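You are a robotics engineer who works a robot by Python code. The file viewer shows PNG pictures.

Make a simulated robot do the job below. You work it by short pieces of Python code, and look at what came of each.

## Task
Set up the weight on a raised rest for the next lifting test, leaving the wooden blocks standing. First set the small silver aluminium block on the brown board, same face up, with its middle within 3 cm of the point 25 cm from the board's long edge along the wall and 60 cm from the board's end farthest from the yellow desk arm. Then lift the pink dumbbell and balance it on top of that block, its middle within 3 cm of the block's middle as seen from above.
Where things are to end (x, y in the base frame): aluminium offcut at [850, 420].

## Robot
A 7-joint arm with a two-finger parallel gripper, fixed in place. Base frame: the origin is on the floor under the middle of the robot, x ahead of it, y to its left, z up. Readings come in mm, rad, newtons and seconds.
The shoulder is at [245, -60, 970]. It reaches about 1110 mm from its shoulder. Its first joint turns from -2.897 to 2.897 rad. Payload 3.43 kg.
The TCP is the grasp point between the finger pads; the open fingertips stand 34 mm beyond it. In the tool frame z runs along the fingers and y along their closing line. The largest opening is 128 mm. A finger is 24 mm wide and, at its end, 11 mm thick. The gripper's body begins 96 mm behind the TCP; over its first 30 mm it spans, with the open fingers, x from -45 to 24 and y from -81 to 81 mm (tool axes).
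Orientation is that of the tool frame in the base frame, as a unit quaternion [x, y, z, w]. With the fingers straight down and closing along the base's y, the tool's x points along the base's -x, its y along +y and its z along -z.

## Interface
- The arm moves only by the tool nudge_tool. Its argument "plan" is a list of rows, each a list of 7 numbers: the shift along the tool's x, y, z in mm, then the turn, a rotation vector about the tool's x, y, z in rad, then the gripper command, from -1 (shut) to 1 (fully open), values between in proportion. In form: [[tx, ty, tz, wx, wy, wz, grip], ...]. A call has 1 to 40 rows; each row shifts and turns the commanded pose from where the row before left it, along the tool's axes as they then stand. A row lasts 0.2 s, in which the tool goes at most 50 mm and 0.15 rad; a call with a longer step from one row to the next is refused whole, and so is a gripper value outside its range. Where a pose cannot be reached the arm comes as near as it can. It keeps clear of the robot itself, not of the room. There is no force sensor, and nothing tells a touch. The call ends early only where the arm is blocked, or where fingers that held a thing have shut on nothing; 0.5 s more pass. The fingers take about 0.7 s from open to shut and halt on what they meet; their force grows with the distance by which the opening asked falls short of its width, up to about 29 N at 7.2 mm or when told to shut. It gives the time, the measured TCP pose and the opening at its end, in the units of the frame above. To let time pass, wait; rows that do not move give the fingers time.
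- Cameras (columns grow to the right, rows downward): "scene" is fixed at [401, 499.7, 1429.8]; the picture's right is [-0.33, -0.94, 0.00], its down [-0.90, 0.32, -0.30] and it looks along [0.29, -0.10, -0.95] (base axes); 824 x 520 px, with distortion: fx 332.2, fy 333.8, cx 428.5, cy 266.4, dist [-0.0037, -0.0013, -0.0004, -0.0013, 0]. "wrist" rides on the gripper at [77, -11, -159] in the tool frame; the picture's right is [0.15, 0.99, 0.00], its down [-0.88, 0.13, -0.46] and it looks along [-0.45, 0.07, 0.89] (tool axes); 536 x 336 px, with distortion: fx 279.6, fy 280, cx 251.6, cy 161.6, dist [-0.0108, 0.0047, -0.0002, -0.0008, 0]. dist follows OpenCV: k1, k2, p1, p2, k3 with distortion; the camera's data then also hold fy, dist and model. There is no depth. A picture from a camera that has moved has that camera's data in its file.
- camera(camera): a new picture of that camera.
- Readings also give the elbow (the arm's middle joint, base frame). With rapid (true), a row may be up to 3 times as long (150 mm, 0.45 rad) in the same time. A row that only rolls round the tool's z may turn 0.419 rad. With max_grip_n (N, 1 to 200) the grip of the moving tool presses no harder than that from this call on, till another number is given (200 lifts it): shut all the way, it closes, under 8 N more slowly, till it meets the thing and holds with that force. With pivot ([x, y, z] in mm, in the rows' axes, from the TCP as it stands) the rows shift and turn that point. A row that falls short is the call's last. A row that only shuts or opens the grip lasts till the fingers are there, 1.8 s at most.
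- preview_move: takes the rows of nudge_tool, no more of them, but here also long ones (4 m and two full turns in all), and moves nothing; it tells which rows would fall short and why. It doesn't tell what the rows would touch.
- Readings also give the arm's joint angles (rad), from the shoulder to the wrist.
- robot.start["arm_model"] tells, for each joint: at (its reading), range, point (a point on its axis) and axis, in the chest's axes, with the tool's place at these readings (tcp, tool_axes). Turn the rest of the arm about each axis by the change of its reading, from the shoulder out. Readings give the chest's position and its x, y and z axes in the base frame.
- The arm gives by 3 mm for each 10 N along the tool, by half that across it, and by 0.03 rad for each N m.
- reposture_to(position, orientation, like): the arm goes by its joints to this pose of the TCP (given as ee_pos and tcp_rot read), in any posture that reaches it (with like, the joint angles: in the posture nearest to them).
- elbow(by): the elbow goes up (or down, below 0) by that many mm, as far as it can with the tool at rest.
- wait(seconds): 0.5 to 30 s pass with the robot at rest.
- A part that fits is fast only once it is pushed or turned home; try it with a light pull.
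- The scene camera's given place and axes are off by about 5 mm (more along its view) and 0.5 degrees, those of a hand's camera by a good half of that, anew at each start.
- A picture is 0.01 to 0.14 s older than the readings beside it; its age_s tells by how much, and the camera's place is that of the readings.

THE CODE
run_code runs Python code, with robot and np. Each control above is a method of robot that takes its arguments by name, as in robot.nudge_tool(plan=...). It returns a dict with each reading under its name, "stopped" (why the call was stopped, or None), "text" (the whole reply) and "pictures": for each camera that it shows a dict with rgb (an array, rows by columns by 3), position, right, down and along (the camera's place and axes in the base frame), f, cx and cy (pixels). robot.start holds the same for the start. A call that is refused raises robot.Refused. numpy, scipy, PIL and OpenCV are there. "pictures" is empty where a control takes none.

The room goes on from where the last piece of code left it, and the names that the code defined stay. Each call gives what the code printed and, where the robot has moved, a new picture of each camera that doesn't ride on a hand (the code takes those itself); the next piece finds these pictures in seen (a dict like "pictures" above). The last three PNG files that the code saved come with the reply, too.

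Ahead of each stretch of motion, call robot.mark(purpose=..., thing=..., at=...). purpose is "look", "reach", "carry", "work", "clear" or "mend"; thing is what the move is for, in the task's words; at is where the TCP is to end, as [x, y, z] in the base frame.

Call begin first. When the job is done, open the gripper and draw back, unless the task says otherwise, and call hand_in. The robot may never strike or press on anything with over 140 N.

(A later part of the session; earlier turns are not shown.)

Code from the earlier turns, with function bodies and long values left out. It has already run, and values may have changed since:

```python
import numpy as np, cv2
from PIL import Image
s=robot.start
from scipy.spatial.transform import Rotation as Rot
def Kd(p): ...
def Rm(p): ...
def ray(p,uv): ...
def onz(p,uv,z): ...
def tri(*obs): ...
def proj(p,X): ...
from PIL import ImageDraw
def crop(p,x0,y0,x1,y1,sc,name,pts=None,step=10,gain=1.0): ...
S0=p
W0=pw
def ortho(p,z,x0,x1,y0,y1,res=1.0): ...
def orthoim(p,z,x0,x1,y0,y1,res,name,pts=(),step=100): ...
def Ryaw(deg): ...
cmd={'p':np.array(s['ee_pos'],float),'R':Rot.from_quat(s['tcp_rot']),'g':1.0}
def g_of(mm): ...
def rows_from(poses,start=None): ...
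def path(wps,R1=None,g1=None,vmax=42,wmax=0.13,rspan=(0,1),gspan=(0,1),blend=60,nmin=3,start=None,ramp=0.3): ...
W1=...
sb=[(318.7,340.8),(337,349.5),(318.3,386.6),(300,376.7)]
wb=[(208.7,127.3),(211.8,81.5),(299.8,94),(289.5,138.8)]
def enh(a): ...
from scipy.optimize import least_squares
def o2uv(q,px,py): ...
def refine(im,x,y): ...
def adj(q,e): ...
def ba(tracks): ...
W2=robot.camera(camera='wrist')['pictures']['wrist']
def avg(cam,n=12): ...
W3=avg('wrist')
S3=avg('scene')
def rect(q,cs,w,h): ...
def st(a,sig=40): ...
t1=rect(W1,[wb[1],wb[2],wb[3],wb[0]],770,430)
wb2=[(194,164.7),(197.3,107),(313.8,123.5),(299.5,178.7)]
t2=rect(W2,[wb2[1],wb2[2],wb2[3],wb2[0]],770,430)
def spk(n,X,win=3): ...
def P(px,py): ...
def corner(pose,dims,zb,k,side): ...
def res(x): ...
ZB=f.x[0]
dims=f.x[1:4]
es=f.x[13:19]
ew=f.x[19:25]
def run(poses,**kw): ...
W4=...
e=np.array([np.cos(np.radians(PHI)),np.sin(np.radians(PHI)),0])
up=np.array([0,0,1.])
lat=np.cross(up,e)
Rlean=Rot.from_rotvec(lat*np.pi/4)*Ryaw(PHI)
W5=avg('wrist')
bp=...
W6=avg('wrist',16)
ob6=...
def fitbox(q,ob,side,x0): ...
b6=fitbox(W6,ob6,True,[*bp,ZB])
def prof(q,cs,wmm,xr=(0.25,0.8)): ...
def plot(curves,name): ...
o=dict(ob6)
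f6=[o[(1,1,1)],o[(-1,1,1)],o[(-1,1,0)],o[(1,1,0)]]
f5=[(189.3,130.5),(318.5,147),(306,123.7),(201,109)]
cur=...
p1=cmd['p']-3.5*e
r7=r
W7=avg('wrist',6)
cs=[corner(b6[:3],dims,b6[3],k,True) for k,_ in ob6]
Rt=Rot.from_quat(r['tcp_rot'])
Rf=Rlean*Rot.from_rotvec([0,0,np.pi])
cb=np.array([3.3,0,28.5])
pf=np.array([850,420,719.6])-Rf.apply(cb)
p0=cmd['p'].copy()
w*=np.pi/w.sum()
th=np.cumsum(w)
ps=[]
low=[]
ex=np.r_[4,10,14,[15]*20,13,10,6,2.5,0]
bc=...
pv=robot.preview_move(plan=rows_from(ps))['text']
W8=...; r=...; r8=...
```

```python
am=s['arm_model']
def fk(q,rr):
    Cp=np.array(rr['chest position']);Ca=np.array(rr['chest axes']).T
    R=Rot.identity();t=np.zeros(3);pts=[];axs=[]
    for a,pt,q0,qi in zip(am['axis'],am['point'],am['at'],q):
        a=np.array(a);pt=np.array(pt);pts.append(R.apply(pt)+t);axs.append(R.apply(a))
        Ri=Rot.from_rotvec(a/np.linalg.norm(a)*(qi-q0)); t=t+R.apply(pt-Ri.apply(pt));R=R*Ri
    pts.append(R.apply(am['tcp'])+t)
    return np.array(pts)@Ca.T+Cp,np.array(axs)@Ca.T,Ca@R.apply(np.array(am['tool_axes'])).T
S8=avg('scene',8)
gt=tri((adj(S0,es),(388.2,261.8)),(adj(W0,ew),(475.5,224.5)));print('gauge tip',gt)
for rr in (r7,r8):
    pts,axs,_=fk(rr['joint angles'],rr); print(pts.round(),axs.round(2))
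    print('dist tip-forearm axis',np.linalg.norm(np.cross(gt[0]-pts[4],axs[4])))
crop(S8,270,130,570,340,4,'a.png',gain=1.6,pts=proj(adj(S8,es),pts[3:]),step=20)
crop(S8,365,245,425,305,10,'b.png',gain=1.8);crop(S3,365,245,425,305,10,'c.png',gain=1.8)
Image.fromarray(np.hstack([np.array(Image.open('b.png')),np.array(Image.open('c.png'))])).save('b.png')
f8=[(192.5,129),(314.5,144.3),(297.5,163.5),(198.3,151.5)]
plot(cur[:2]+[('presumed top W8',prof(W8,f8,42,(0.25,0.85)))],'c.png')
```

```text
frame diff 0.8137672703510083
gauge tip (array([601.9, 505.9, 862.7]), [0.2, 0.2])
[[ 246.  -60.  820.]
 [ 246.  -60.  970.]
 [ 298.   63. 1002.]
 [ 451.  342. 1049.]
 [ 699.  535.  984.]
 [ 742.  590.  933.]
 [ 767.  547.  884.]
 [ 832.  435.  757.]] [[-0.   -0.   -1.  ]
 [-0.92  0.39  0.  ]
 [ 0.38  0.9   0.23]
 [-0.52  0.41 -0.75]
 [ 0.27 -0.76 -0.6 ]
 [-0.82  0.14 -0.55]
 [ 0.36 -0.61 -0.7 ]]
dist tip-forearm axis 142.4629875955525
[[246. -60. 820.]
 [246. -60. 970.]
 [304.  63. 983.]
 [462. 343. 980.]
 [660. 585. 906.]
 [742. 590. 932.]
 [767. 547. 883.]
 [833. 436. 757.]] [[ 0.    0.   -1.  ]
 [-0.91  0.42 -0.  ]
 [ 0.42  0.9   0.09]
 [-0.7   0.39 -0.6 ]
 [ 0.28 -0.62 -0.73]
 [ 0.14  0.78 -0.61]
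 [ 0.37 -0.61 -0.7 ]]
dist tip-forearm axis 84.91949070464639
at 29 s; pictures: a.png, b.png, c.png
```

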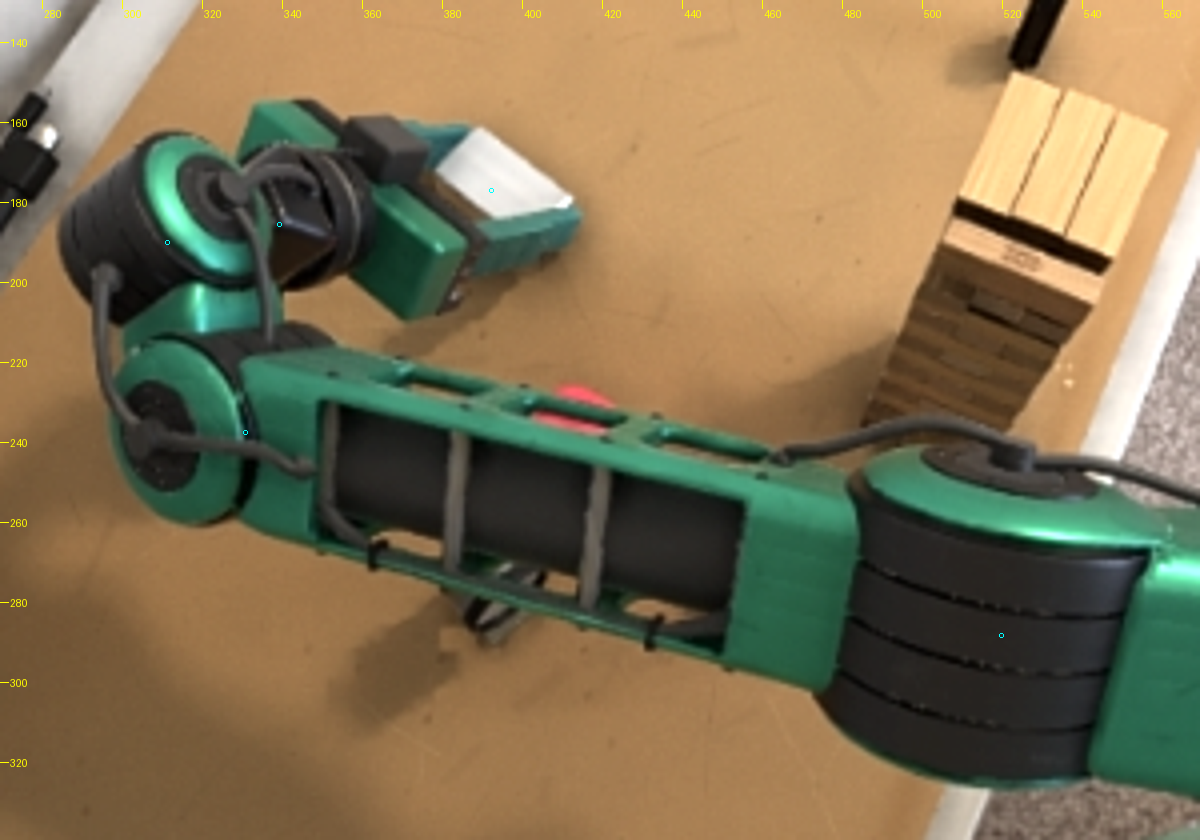

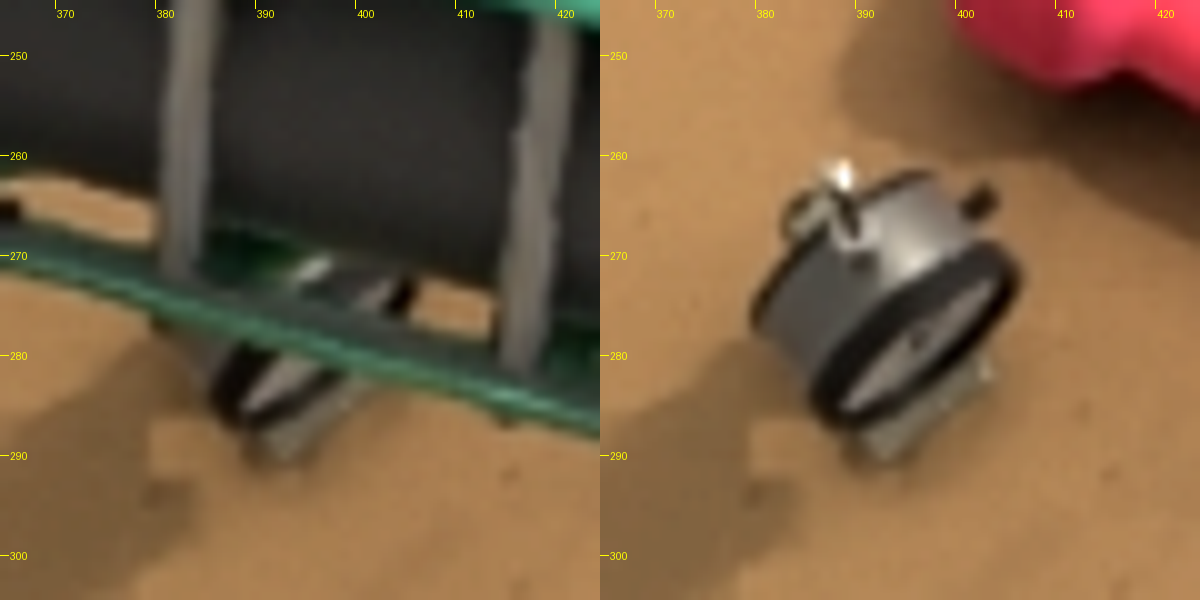

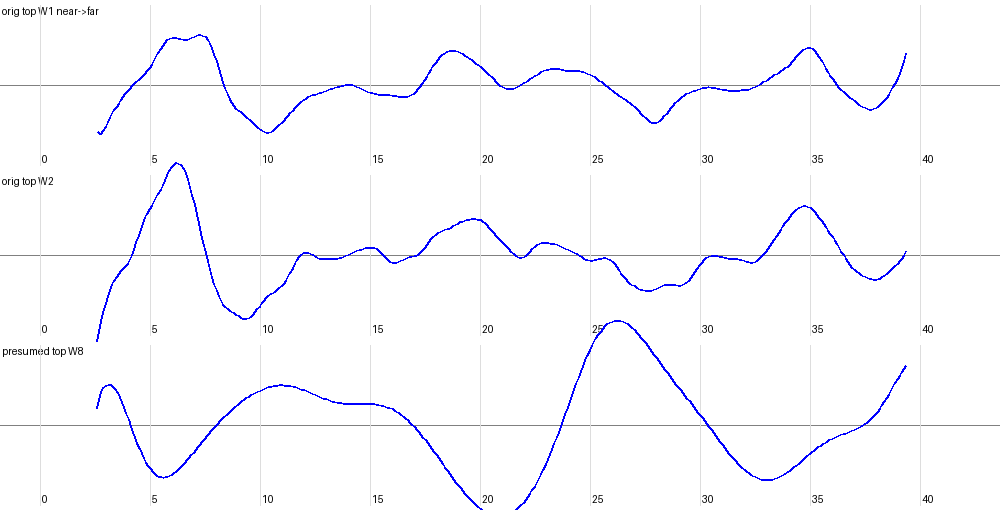

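```python
def ik_path(rr,poses,Wt=None):
    q=np.array(rr['joint angles'],float); pts,axs,R=fk(q,rr)
    off=R.T@(np.array(rr['ee_pos'])-pts[-1]); dR=R.T@Rot.from_quat(rr['tcp_rot']).as_matrix(); out=[]
    p0=np.array(rr['ee_pos']);Ra=Rot.from_quat(rr['tcp_rot'])
    for p1,Rb,_ in poses:
        for u in (1/3,2/3,1,1):
            pt=p0+(p1-p0)*u;Rt=Ra*Rot.from_rotvec((Ra.inv()*Rb).as_rotvec()*u)
            pts,axs,R=fk(q,rr);tc=pts[-1]+R@off
            J=np.vstack([np.cross(axs,tc-pts[:7]).T/1000,axs.T])
            er=np.r_[(pt-tc)/1000,(Rt*Rot.from_matrix(R@dR).inv()).as_rotvec()]
            q=q+np.linalg.pinv(J)@er
        out.append(q.copy());p0,Ra=p1,Rb
    return out
def segd(X,a,b):
    t=np.clip((X-a)@(b-a)/((b-a)@(b-a)),0,1);return np.linalg.norm(X-a-t*(b-a))
tw=np.array([[704,214,940],[653,162,940],[598,217,940],[648,268,940],[650,215,940]],float)
def clear(rr,poses):
    qs=ik_path(rr,poses);o=[]
    for q in qs:
        P_,_,_=fk(q,rr); o.append([segd(gt[0],P_[3],P_[4]),min(min(segd(X,P_[3],P_[4]),segd(X,P_[1],P_[3])) for X in tw),P_[3][2]])
    print('gauge / tower / elbow z\n',np.array(o).T.round().astype(int),qs[-1].round(2))
clear(r7,ps);print(r8['joint angles'])
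g=g_of(102)
st0={'p':cmd['p'],'R':cmd['R'],'g':g}
ps_out=[(cmd['p'],cmd['R'],g)]+path([(842,434,790),(852,419,822)],Ryaw(-60),rspan=(0.12,1),start=st0,blend=25,wmax=0.125)
clear(r8,ps_out);print(robot.preview_move(plan=rows_from(ps_out))['text'])
```

```text
gauge / tower / elbow z
 [[ 146  151  154  155  154  154  152  151  149  147  144  141  137  132
   127  121  115  108  101   93   85   77   69   63   59   56   53   51]
 [ 201  204  207  211  215  217  220  221  222  223  223  222  221  219
   216  212  206  199  192  185  177  169  162  158  155  154  154  153]
 [1052 1056 1061 1065 1067 1069 1069 1070 1069 1067 1065 1061 1056 1051
  1044 1037 1028 1018 1008  996  985  974  963  955  951  947  945  943]] [-1.08  1.56 -0.76  0.34  0.81  1.65  1.16]
[-1.133, 1.477, -0.644, 0.539, 0.963, 1.477, 1.044]
gauge / tower / elbow z
 [[  65   66   71   85  111  144  182  223  261  293  316  328  332]
 [ 185  185  187  188  187  186  186  190  195  203  210  214  216]
 [ 981  983  986  999 1024 1054 1085 1114 1139 1156 1165 1169 1170]] [-0.52  1.05  0.64  0.89  1.17  0.96  0.84]
every row is in reach
at 29 s; pictures: scene
```

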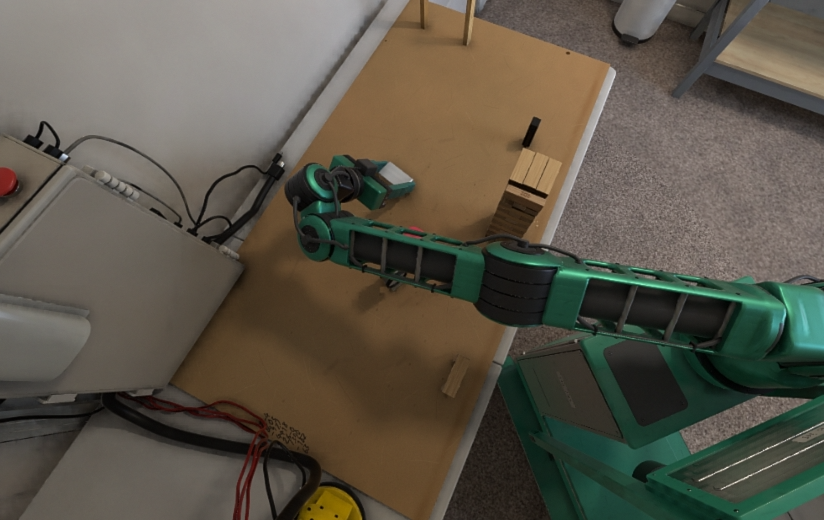

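```python
robot.mark(purpose='clear',thing='small silver aluminium block',at=[852,419,822])
r=run(ps_out); r9=r
W9=avg('wrist',20)
crop(W9,0,0,536,336,2,'a.png',step=50)
crop(W9,180,60,320,160,8,'b.png')
```

```text
time: 33.0
ee_pos: [854.8, 416.4, 820.3]
tcp_rot: [0.498, 0.867, -0.002, 0.0]
opening: 101.4
joint angles: [-0.539, 1.031, 0.597, 0.915, 1.096, 0.984, 0.897]
elbow: [581.7, 169.9, 1171.4]
joints allow a turn about the tool's z of: [2.443, -5.76]
chest position: [259.3, 0.1, 966.6]
chest axes: [[0.9999, 0.0, -0.0138], [0.0, 1.0, 0.0], [0.0138, 0.0, 0.9999]]
stopped None cmd [852. 419. 822.] rot err [-0.0035  0.002   0.0044]
frame diff 2.851236747808576
at 33 s; pictures: scene, a.png, b.png
```

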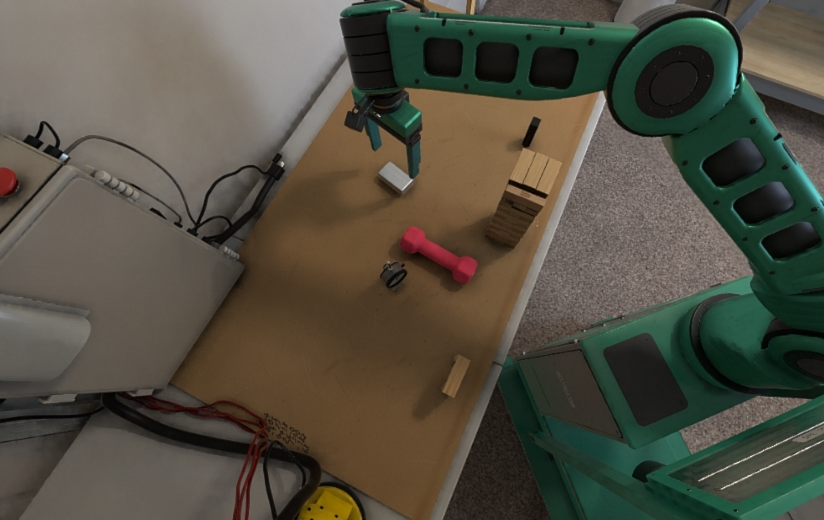

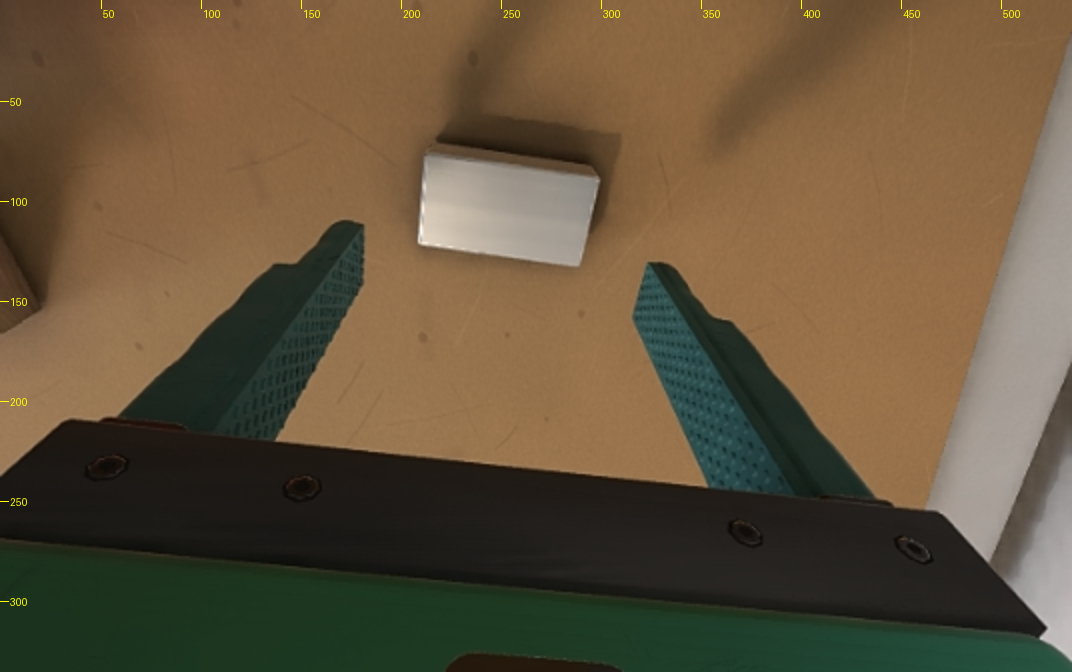

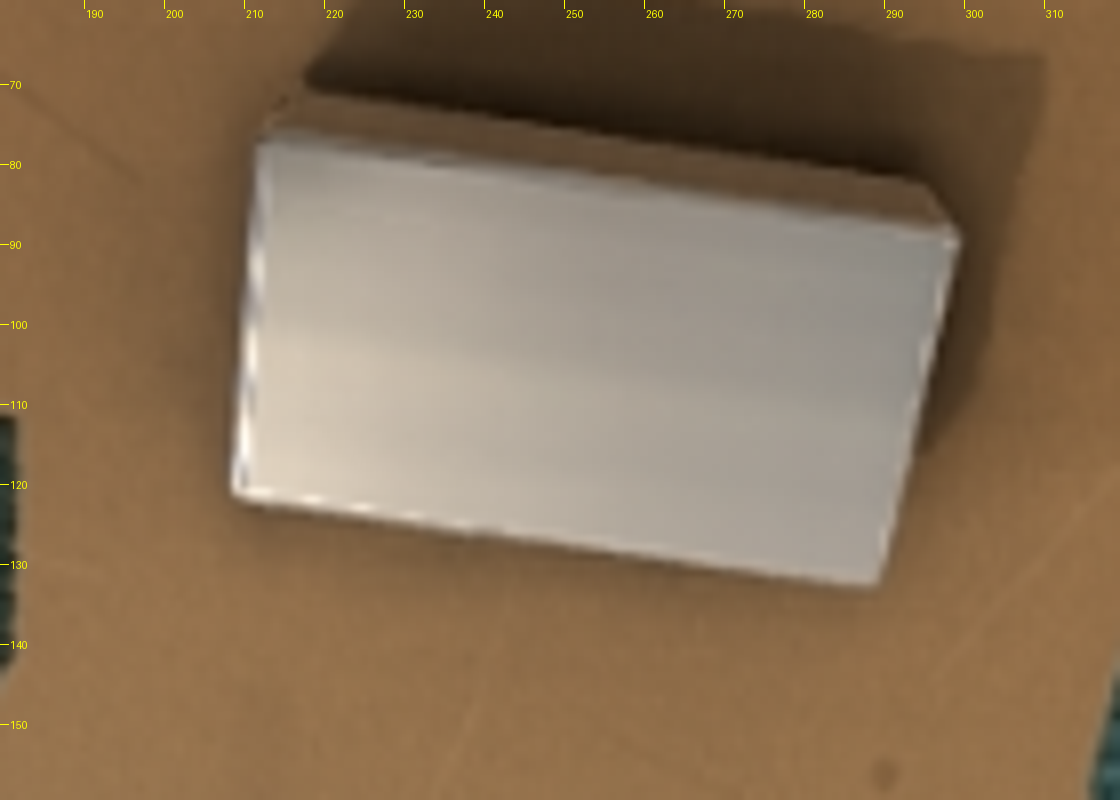

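```python
f9=[(211.7,75.5),(300,88.3),(289.3,133.2),(208,121.7)]
ob9=[((-1,1,1),f9[0]),((1,1,1),f9[1]),((1,-1,1),f9[2]),((-1,-1,1),f9[3]),((1,1,0),(295.3,82.2))]
b9=fitbox(W9,ob9,False,[850,420,0.52,ZB])
t9=rect(W9,f9,770,430)
def hp(a,gain=4000):
    g=np.log(a.mean(2))[25:-25,30:-30]; g=cv2.GaussianBlur(g,(0,0),sigmaX=30,sigmaY=2,borderType=cv2.BORDER_REFLECT)
    y=np.linspace(-1,1,g.shape[0]);V=np.vander(y,6);h=g-V@np.linalg.lstsq(V,g,rcond=None)[0]
    return np.clip(128+h*gain*2,0,255).astype(np.uint8)
Image.fromarray(np.vstack([np.hstack([hp(t1),hp(t2)]),np.hstack([hp(t9),hp(rect(W8,f8,770,430),2000)])])).save('b.png')
f1=[wb[1],wb[2],wb[3],wb[0]]
plot([('W1 left',prof(W1,f1,42,(0.06,0.35))),('W1 mid',prof(W1,f1,42,(0.35,0.65))),('W1 right',prof(W1,f1,42,(0.65,0.94))),('W9 left',prof(W9,f9,42,(0.06,0.35))),('W9 mid',prof(W9,f9,42,(0.35,0.65))),('W9 right',prof(W9,f9,42,(0.65,0.94)))],'a.png')
```

```text
[852.35062845 422.49088607   0.52589083 707.55177166] 30.13132518115904 [ 0.1 -0.3 -0.6 -0.   0.1 -0.1  0.2  0.2  0.2  0.2  0.2]
at 33 s; pictures: b.png, a.png
```

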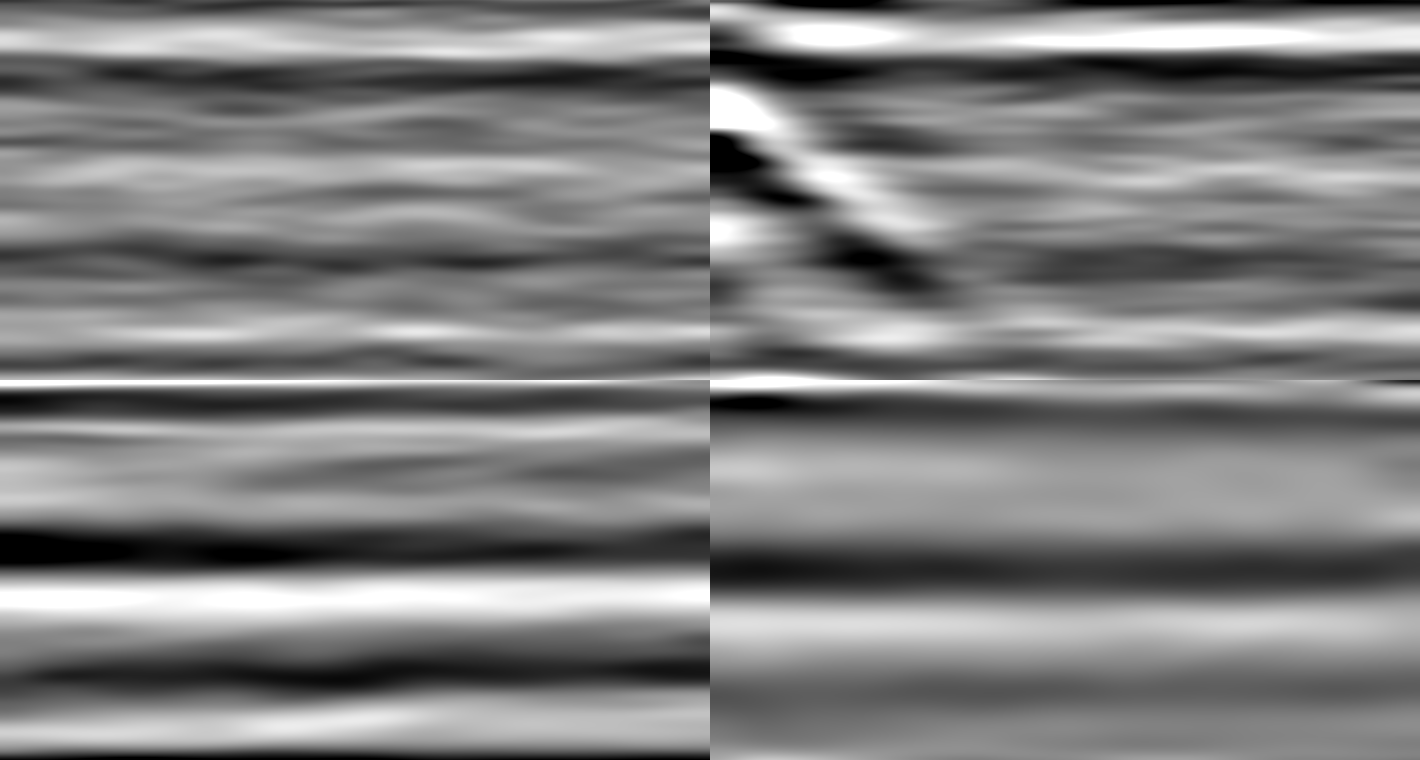

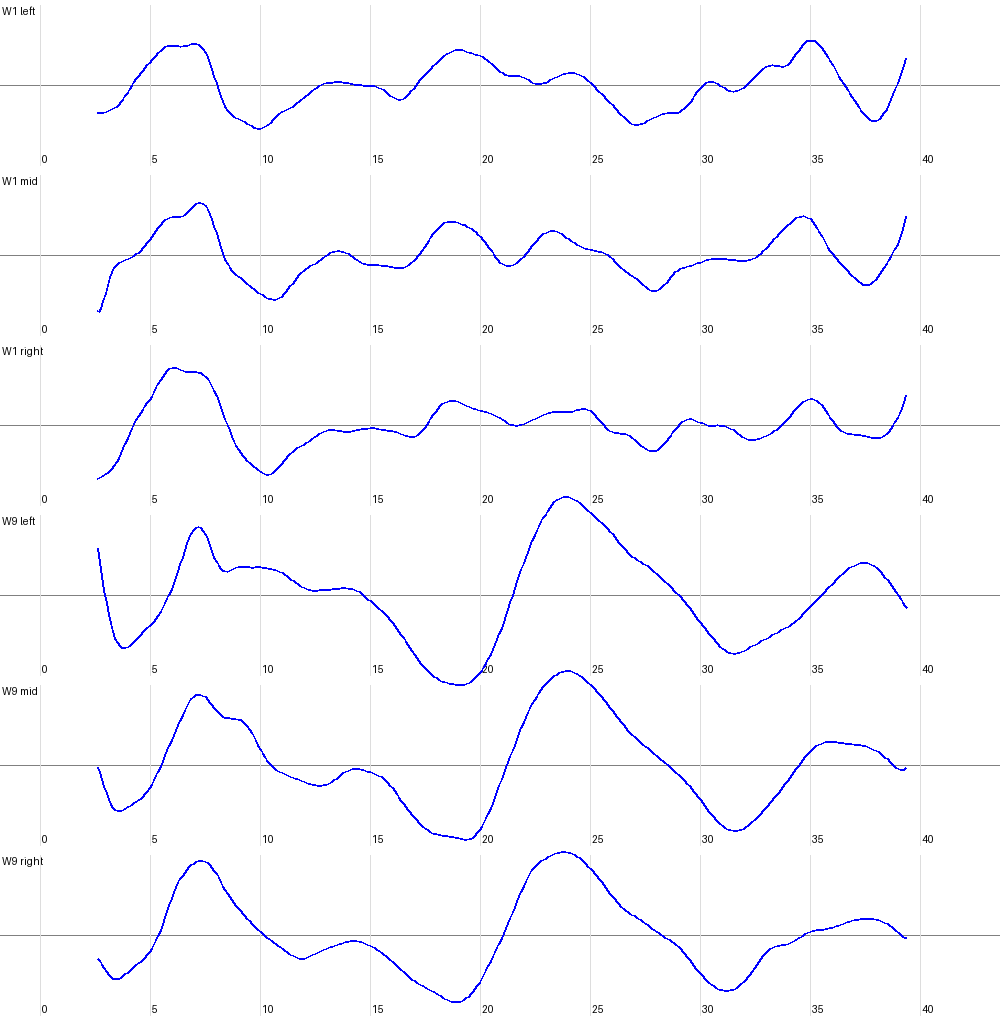

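```python
S9=avg('scene',20)
from scipy.ndimage import gaussian_filter1d as gf
def raw(q,cs,wmm,xr=(0.2,0.85)):
    a=rect(q,cs,760,int(wmm*10)).mean(2); g=np.log(a[:,int(760*xr[0]):int(760*xr[1])]).mean(1)*100
    y=np.arange(len(g))/10; m=(y>2.5)&(y<wmm-2.5); m2=(y>5)&(y<wmm-5)
    return y[m],(g-np.polyval(np.polyfit(y[m2],g[m2],1),y))[m]*0.4
s9=[tuple(proj(adj(S9,es),corner(b9[:3],dims,ZB,k,False))[0]) for k,_ in ob9[:4]]
plot([('orig top W1',raw(W1,f1,42)),('orig top W2',raw(W2,[wb2[1],wb2[2],wb2[3],wb2[0]],42,(0.6,0.9))),('orig top S0',raw(S0,[sb[1],sb[2],sb[3],sb[0]],42)),
('now top W9',raw(W9,f9,42)),('now top S9',raw(S9,s9,42)),('now top W8',raw(W8,f8,42)),('other W4',raw(W4,f5,42)),('other W5',raw(W5,f5,42)),
('narrow W3',raw(W3,[(324,92),(398.5,102),(390.5,126),(319,116.3)],24.2))],'a.png')
crop(S9,370,155,420,205,16,'b.png',pts=s9,step=5,gain=1.2)
Image.fromarray(np.vstack([st(t1),st(t9),st(rect(S0,[sb[1],sb[2],sb[3],sb[0]],770,430))])).save('c.png')
```

```text
frame diff 0.8146035598705501
at 33 s; pictures: a.png, b.png, c.png
```

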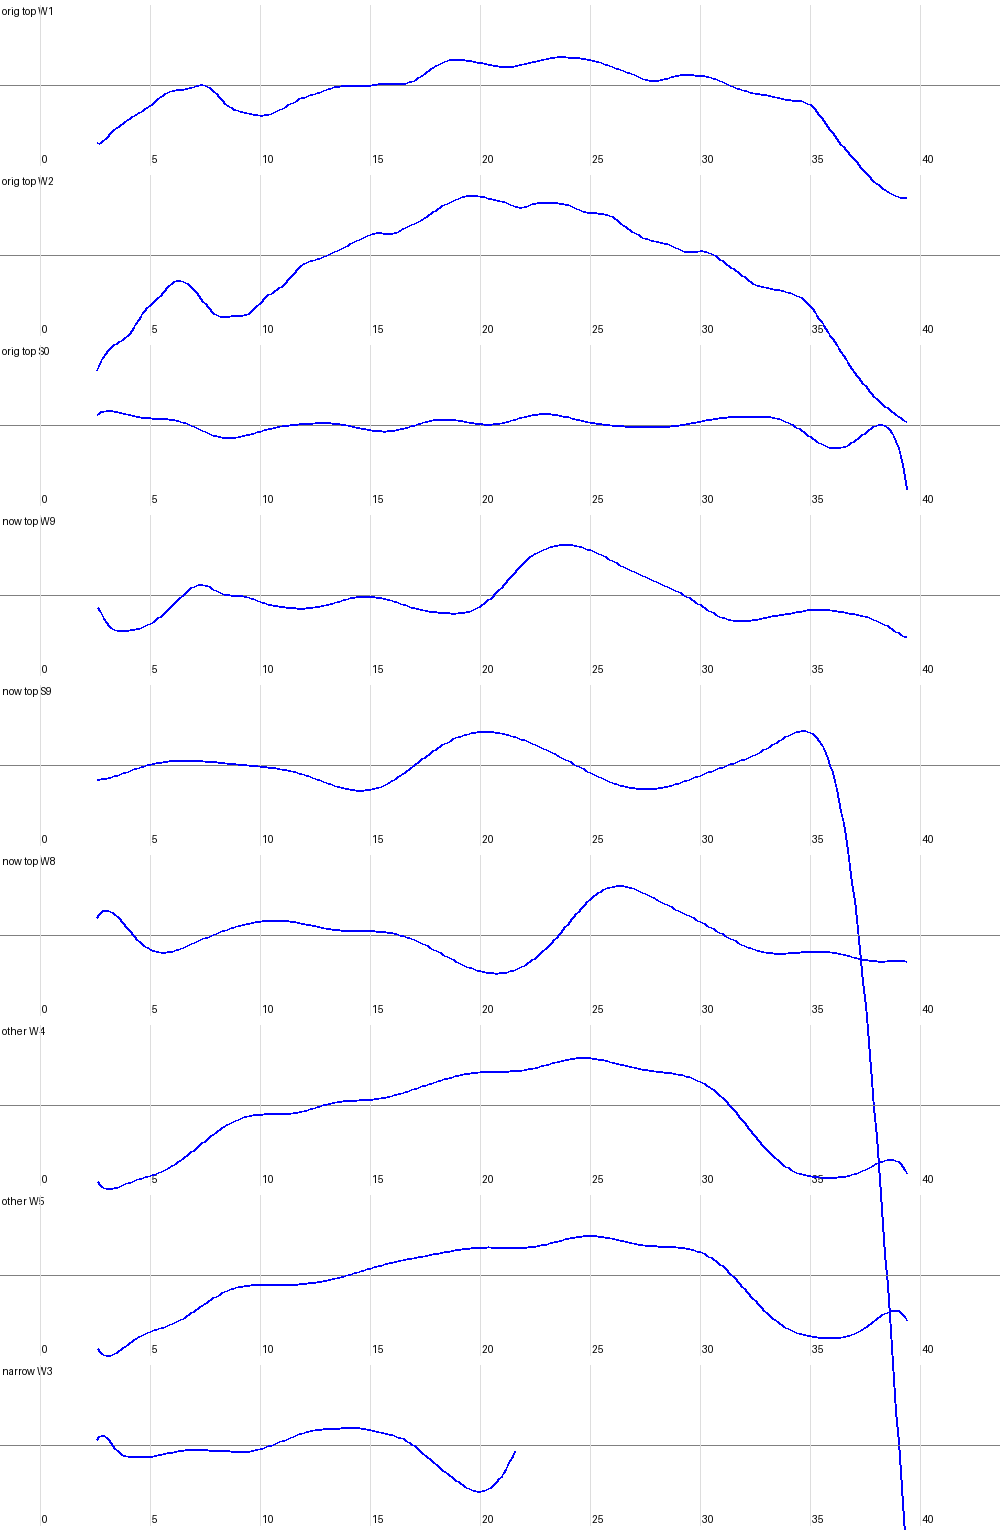

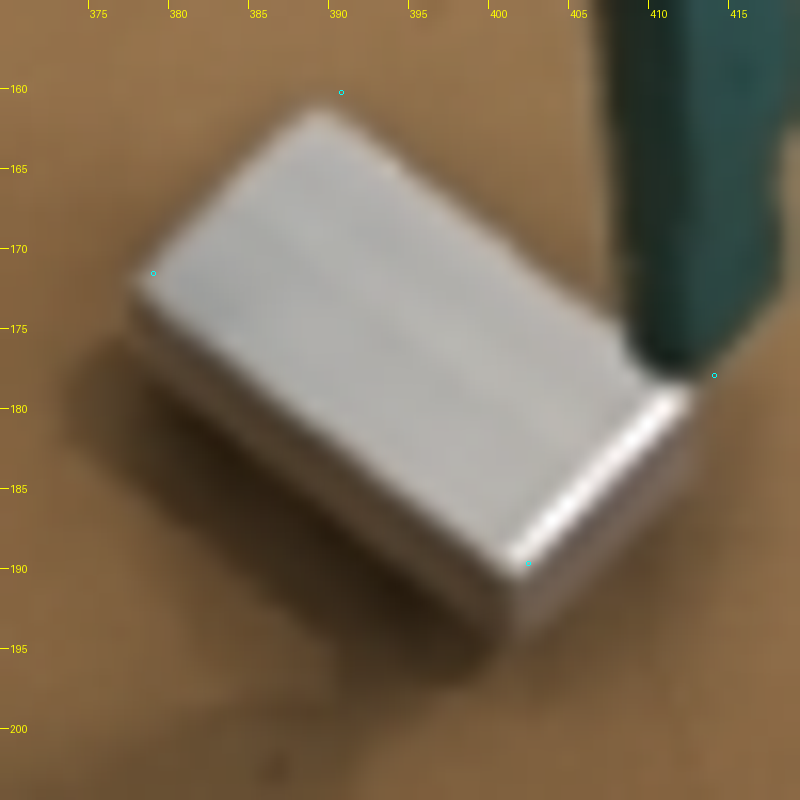

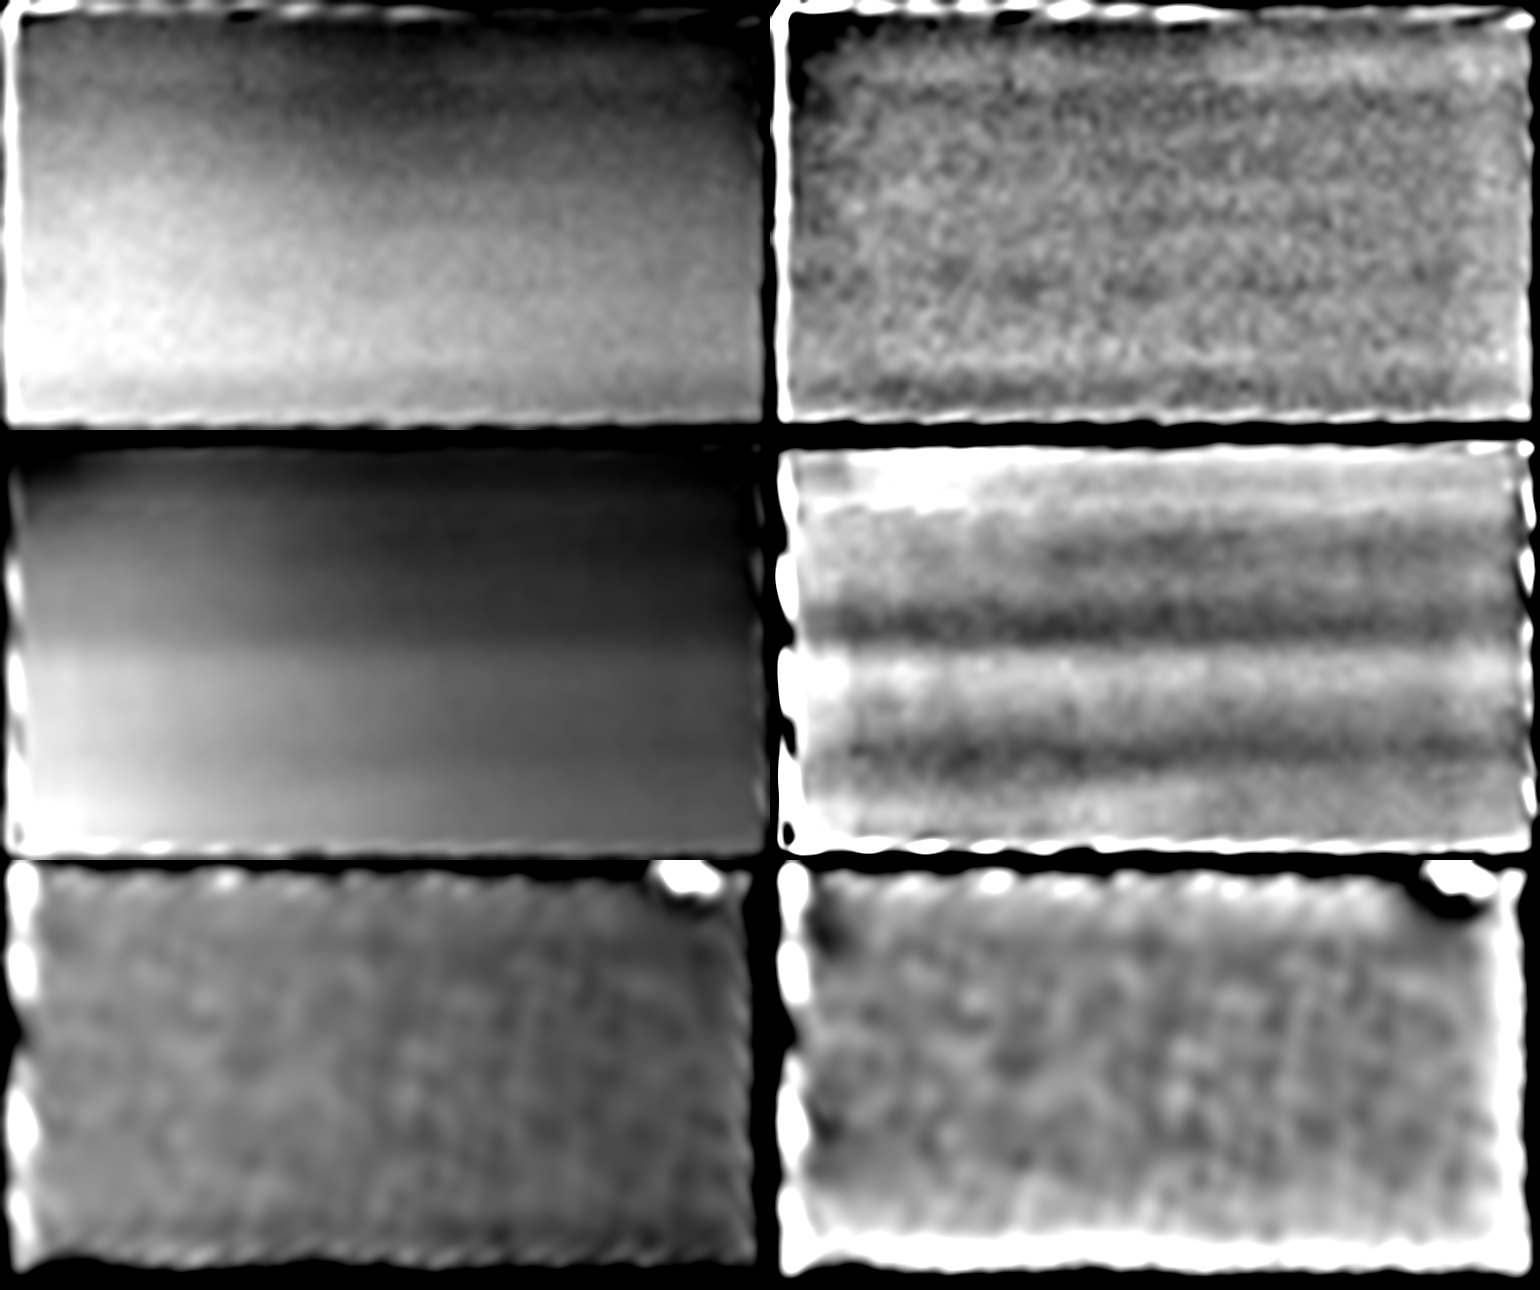

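```python
def Rl(yaw,phi,deg):
    d=np.array([np.cos(np.radians(phi)),np.sin(np.radians(phi)),0]); return Rot.from_rotvec(np.cross(up,d)*np.radians(deg))*Ryaw(yaw)
def swing(yaw,phi,a0,a1,t0,t1,g,lift=0,n=None):
    n=n or int(np.ceil(abs(a1-a0)/6))
    out=[]
    for i in range(1,n+1):
        u=i/n; Ri=Rl(yaw,phi,a0+(a1-a0)*u); tip=t0+(t1-t0)*u+up*lift*np.sin(np.pi*u); out.append((tip-Ri.apply([0,0,34]),Ri,g))
    return out
def summ(rr,segs):
    allp=sum(segs,[]);qs=ik_path(rr,allp);i=0
    for sg in segs:
        o=[]
        for q in qs[i:i+len(sg)]:
            P_,_,_=fk(q,rr); o.append([segd(gt[0],P_[3],P_[4]),min(min(segd(X,P_[3],P_[4]),segd(X,P_[1],P_[3])) for X in tw),P_[3][2]])
        i+=len(sg);print('   ',np.min(o,0).round(),qs[i-1].round(2),P_[3].round(),P_[4].round())
tp=np.array([851,423,720.]);t_now=cmd['p']-34*up
for a1,a2 in((45,45),(52,38),(38,52)):
    print('A',a1,a2)
    summ(r9,[swing(-60,300,0,a1,t_now,tp,1),swing(-60,300,a1,-a2,tp,tp,1,20),swing(-60,300,-a2,a1,tp,tp,1),swing(-60,300,a1,-a2,tp,tp,1,20)])
yw=[(cmd['p'],Ryaw(y),1) for y in np.linspace(-60,120,25)]
for a1,a2 in((45,45),(52,38)):
    print('B',a1,a2)
    summ(r9,[yw,swing(120,120,0,a1,t_now,tp,1),swing(120,120,a1,-a2,tp,tp,1,20),swing(120,120,-a2,a1,tp,tp,1),swing(120,120,a1,-a2,tp,tp,1,20)])
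```

```text
A 45 45
    [ 342.  172. 1051.] [0.05 1.36 1.23 1.12 0.69 0.91 0.97] [ 696.  -41. 1051.] [ 898.  203. 1000.]
    [ 59. 167. 970.] [-1.14  1.5  -0.67  0.5   0.91  1.51  1.09] [459. 345. 970.] [651. 592. 899.]
    [ 84. 161. 998.] [0.04 1.39 1.29 1.1  0.77 0.89 0.91] [ 697.  -40. 1043.] [ 900.  205. 1003.]
    [ 58. 167. 968.] [-1.14  1.5  -0.67  0.49  0.92  1.52  1.08] [459. 345. 968.] [651. 592. 898.]
A 52 38
    [ 343.  176. 1021.] [0.09 1.43 1.28 1.1  0.64 0.95 0.96] [ 701.  -59. 1021.] [911. 177. 972.]
    [  89.  170. 1003.] [-1.1   1.42 -0.46  0.55  1.04  1.4   0.98] [ 470.  338. 1003.] [661. 585. 931.]
    [ 118.  161. 1016.] [0.08 1.45 1.32 1.09 0.71 0.94 0.91] [ 701.  -58. 1016.] [913. 179. 974.]
    [  88.  170. 1000.] [-1.1   1.42 -0.47  0.54  1.05  1.41  0.97] [ 470.  338. 1000.] [662. 585. 930.]
A 38 52
    [ 340.  167. 1077.] [-0.01  1.3   1.18  1.13  0.74  0.88  0.99] [ 689.  -19. 1077.] [ 882.  232. 1025.]
    [ 35. 165. 938.] [-1.16  1.58 -0.85  0.44  0.78  1.62  1.21] [455. 346. 938.] [644. 596. 870.]
    [ 55. 161. 965.] [-0.01  1.33  1.26  1.1   0.86  0.85  0.9 ] [ 692.  -17. 1065.] [ 886.  236. 1029.]
    [ 34. 164. 936.] [-1.16  1.59 -0.85  0.43  0.78  1.62  1.2 ] [456. 345. 936.] [644. 596. 869.]
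B 45 45
    [ 325.  219. 1177.] [-0.66  0.95 -0.05  1.01 -0.13  1.19 -1.34] [ 558.  182. 1202.] [ 809.  364. 1119.]
    [ 114.  187. 1021.] [-1.12  1.39 -0.73  0.64  0.11  1.48 -1.35] [ 468.  337. 1021.] [691. 558. 955.]
    [ 145.  166. 1055.] [-0.11  1.26  0.55  1.   -0.53  1.05 -1.31] [ 685.   11. 1077.] [930. 168. 942.]
    [ 112.  160. 1020.] [-1.12  1.39 -0.73  0.64  0.13  1.48 -1.37] [ 468.  337. 1020.] [690. 559. 954.]
    [ 144.  166. 1055.] [-0.11  1.26  0.56  1.01 -0.5   1.05 -1.33] [ 685.   10. 1078.] [929. 168. 943.]
B 52 38
    [ 325.  219. 1177.] [-0.66  0.95 -0.05  1.01 -0.13  1.19 -1.34] [ 558.  182. 1202.] [ 809.  364. 1119.]
    [ 80. 174. 979.] [-1.12  1.49 -0.83  0.5   0.1   1.59 -1.34] [471. 338. 979.] [681. 575. 924.]
    [ 112.  164. 1017.] [-0.18  1.18  0.46  1.04 -0.47  1.03 -1.31] [ 672.   35. 1108.] [917. 193. 974.]
    [ 78. 159. 977.] [-1.12  1.49 -0.83  0.5   0.13  1.6  -1.36] [471. 338. 977.] [680. 576. 923.]
    [ 111.  164. 1016.] [-0.17  1.18  0.48  1.04 -0.44  1.03 -1.34] [ 672.   33. 1108.] [915. 194. 974.]
at 33 s; pictures: none, as the robot has not moved
```

```python
def prof_u(n,ramp=0.3):
    tt=np.linspace(0,1,1001); v=np.sin(np.pi/2*np.clip(np.minimum(tt,1-tt)/ramp,0,1)); ss=np.cumsum(v);ss/=ss[-1]
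    return np.interp(np.arange(1,n+1)/n,tt,ss)
def sw(a0,a1,pt,X1,g,lift,n,start=None):
    st_=start or (cmd['p'],cmd['R']); X0=st_[0]+st_[1].apply(pt); out=[]
    for i,u in enumerate(prof_u(n)):
        Ri=Rl(-60,300,a0+(a1-a0)*u); X=X0+(X1-X0)*u+up*lift*np.sin(np.pi*(i+1)/n); out.append((X-Ri.apply(pt),Ri,g))
    return out
d_=-e; Cb=np.array([852.3,423.5,719.4]); TIP=np.array([0,0,34.])
pa=sw(0,56,TIP,Cb-9*d_+2*up,cmd['g'],8,12)
pb=sw(56,-34,TIP,Cb,-1,20,17,pa[-1]);pc=sw(-34,56,TIP,Cb,-1,3,17,pb[-1]);pd_=sw(56,-34,TIP,Cb,-1,20,17,pc[-1])
summ(r9,[pa,pb,pc,pd_])
pv=robot.preview_move(plan=rows_from(pa+pb))['text'];print(pv)
if 'every row' in pv:
    robot.mark(purpose='mend',thing='small silver aluminium block',at=[float(v) for v in pa[-1][0].round(1)])
    r=run(pa); r10=r
    W10=avg('wrist',6)
    ks=[(-1,1,1),(1,1,1),(1,-1,1),(-1,-1,1),(1,-1,0),(-1,-1,0)]
    crop(W10,0,0,536,336,2,'a.png',step=50)
    crop(W10,170,80,330,200,8,'b.png',pts=proj(adj(W10,ew),[corner(np.r_[Cb[:2],b9[2]],dims,ZB,k,False) for k in ks]))
```

```text
[ 330.  178. 1004.] [0.09 1.47 1.32 1.09 0.63 0.97 0.95] [ 702.  -63. 1004.] [915. 172. 955.]
    [ 108.  170. 1010.] [-1.06  1.37 -0.34  0.57  1.09  1.33  0.94] [ 480.  330. 1021.] [670. 578. 950.]
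    [ 113.  163. 1001.] [0.1  1.48 1.33 1.07 0.66 0.98 0.91] [ 703.  -65. 1001.] [920. 166. 955.]
    [ 107.  172. 1007.] [-1.06  1.38 -0.34  0.56  1.11  1.33  0.93] [ 480.  330. 1019.] [671. 579. 949.]
every row is in reach
time: 35.8
ee_pos: [864.6, 405.6, 739.2]
tcp_rot: [0.44, 0.766, 0.237, -0.406]
opening: 101.3
joint angles: [0.075, 1.478, 1.318, 1.072, 0.632, 0.974, 0.937]
elbow: [701.0, -55.1, 1003.6]
joints allow a turn about the tool's z of: [2.793, -5.585]
chest position: [259.3, 0.1, 966.6]
chest axes: [[0.9999, 0.0, -0.0138], [0.0, 1.0, 0.0], [0.0138, 0.0, 0.9999]]
stopped None cmd [861.9 406.9 740.4] rot err [ 0.0035 -0.0047  0.0013]
frame diff 1.4187322316986497
at 36 s; pictures: scene, a.png, b.png
```

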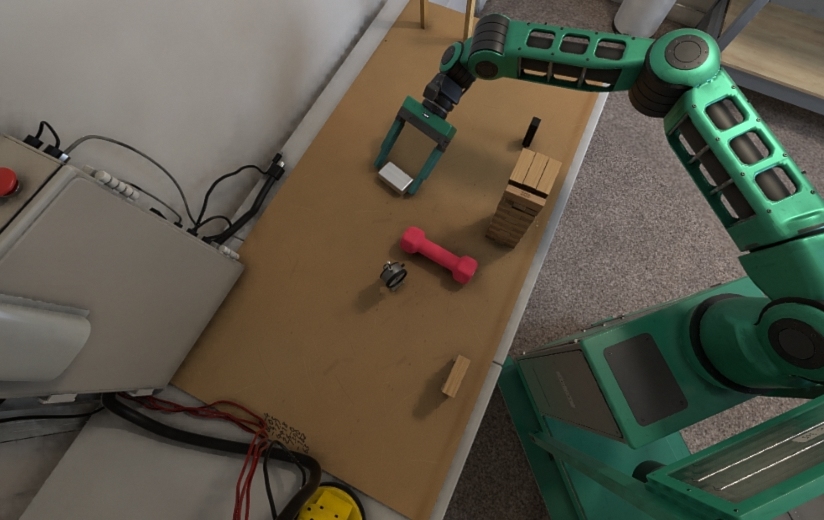

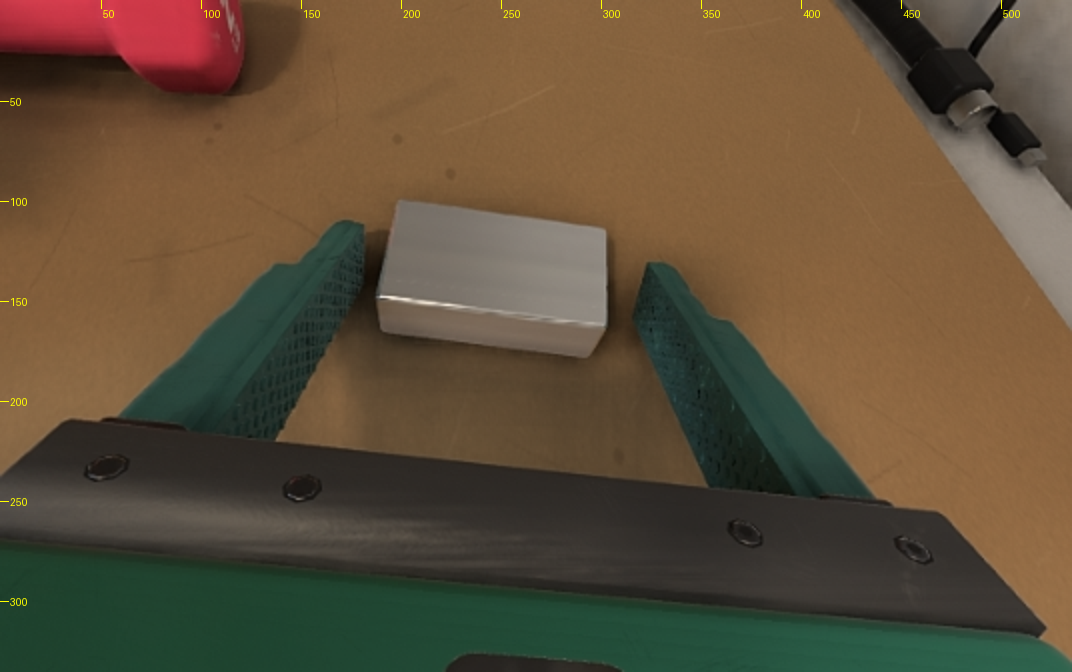

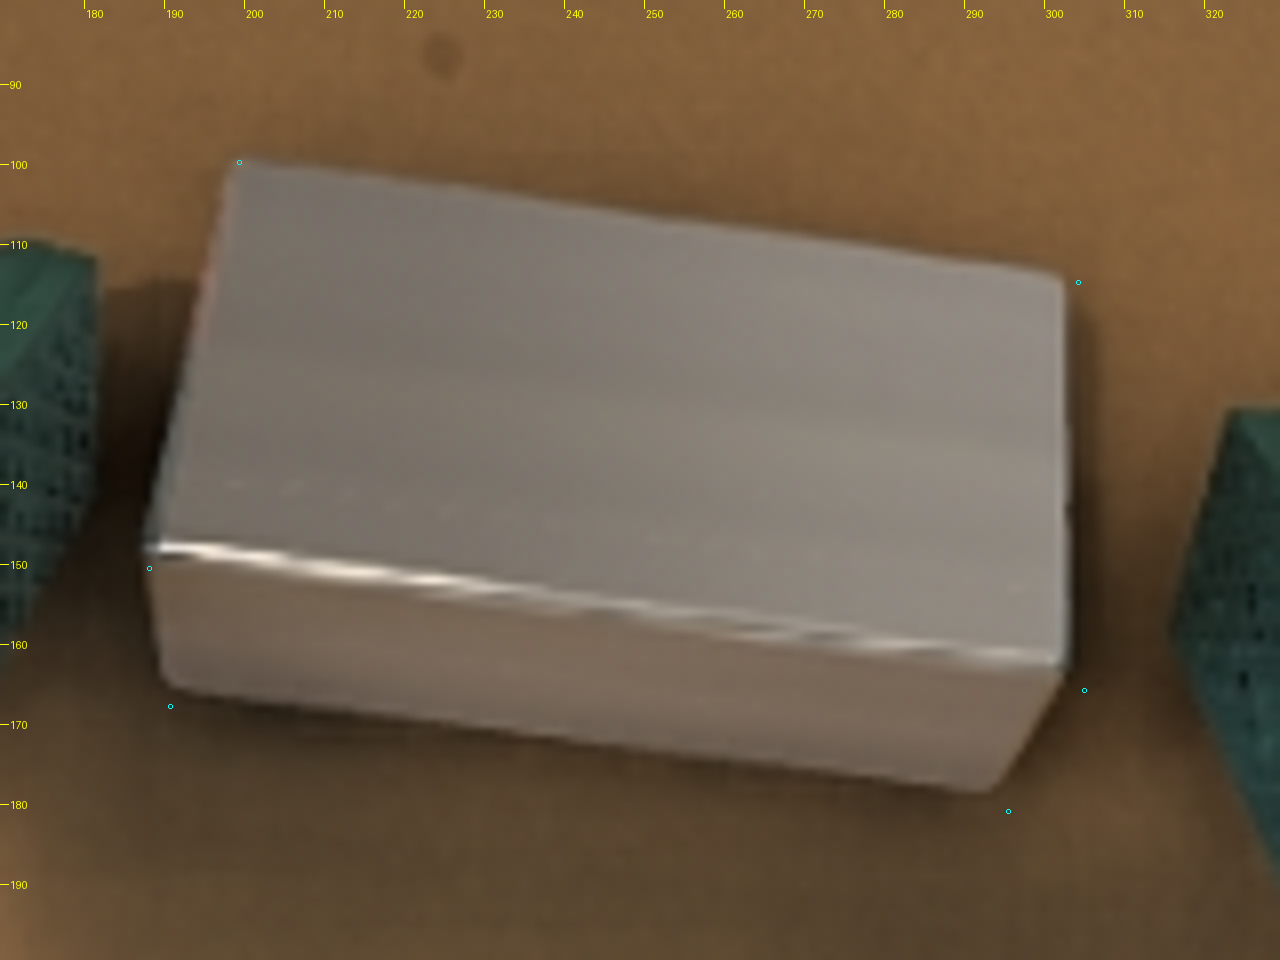

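```python
ob10=list(zip(ks,[(198.5,98.8),(302.8,113.5),(303.5,162.5),(187,148),(293.5,179),(190,165.5)]))
b10=fitbox(W10,ob10,False,[852,423,0.52,ZB])
Rt=Rot.from_quat(r['tcp_rot']); cb=Rt.inv().apply(np.array([b10[0],b10[1],b10[3]+12.1])-r['ee_pos']);print('in tool',cb); cb[1]=0
pb=[(cmd['p'],cmd['R'],-1.0)]+sw(56,-34,cb,np.array([850,420,728.3]),-1.0,20,18)
Rg=cmd['R']; bc=[cb+Rg.inv().apply(a*38*lat+b*21*e+c_*12.1*up) for a in(1,-1) for b in(1,-1) for c_ in(1,-1)]
print([round((q+Ri.apply(bc))[:,2].min()-ZB,1) for q,Ri,_ in pb]); print([round((q+Ri.apply([[12,0,34],[-12,0,34]]))[:,2].min()-ZB,1) for q,Ri,_ in pb][-1])
summ(r,[pb])
pv=robot.preview_move(plan=rows_from(pb))['text'];print(pv)
if 'every row' in pv:
    robot.mark(purpose='mend',thing='small silver aluminium block',at=[float(v) for v in pb[-1][0].round(1)])
    r=run(pb); r11=r
    W11=avg('wrist',6)
    crop(W11,0,0,536,336,2,'a.png',step=50)
    crop(W11,170,80,330,200,8,'b.png',gain=1.3)
```

```text
[850.37835978 424.74518103   0.5264956  706.30490483] 30.16597582526748 [-0.  -0.7 -0.2 -0.5 -0.3  0.9  0.3  0.3  0.4 -0.3 -0.1  0.1 -0.4]
in tool [-3.99905655 -2.83273976 31.26039223]
[np.float64(0.4), np.float64(3.7), np.float64(6.3), np.float64(8.4), np.float64(10.1), np.float64(11.3), np.float64(12.3), np.float64(13.0), np.float64(13.4), np.float64(13.5), np.float64(13.2), np.float64(12.7), np.float64(11.9), np.float64(10.9), np.float64(9.6), np.float64(8.0), np.float64(6.0), np.float64(3.4), np.float64(0.2)]
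10.0
    [ 102.  163. 1003.] [-1.06  1.38 -0.33  0.58  1.1   1.33  0.93] [ 479.  331. 1018.] [669. 578. 943.]
every row is in reach
time: 40.4
ee_pos: [840.8, 436.7, 754.0]
tcp_rot: [0.479, 0.827, -0.148, 0.254]
opening: 76.7
joint angles: [-1.058, 1.346, -0.328, 0.606, 1.114, 1.316, 0.923]
elbow: [475.4, 326.1, 1033.1]
joints allow a turn about the tool's z of: [2.269, -5.934]
chest position: [257.6, 0.6, 966.5]
chest axes: [[0.9999, 0.0, -0.0134], [0.0, 1.0, 0.0001], [0.0134, -0.0001, 0.9999]]
stopped None cmd [839.6 438.  752. ] rot err [-0.0037 -0.0004 -0.0032]
frame diff 7.150664090262971
at 40 s; pictures: scene, a.png, b.png
```

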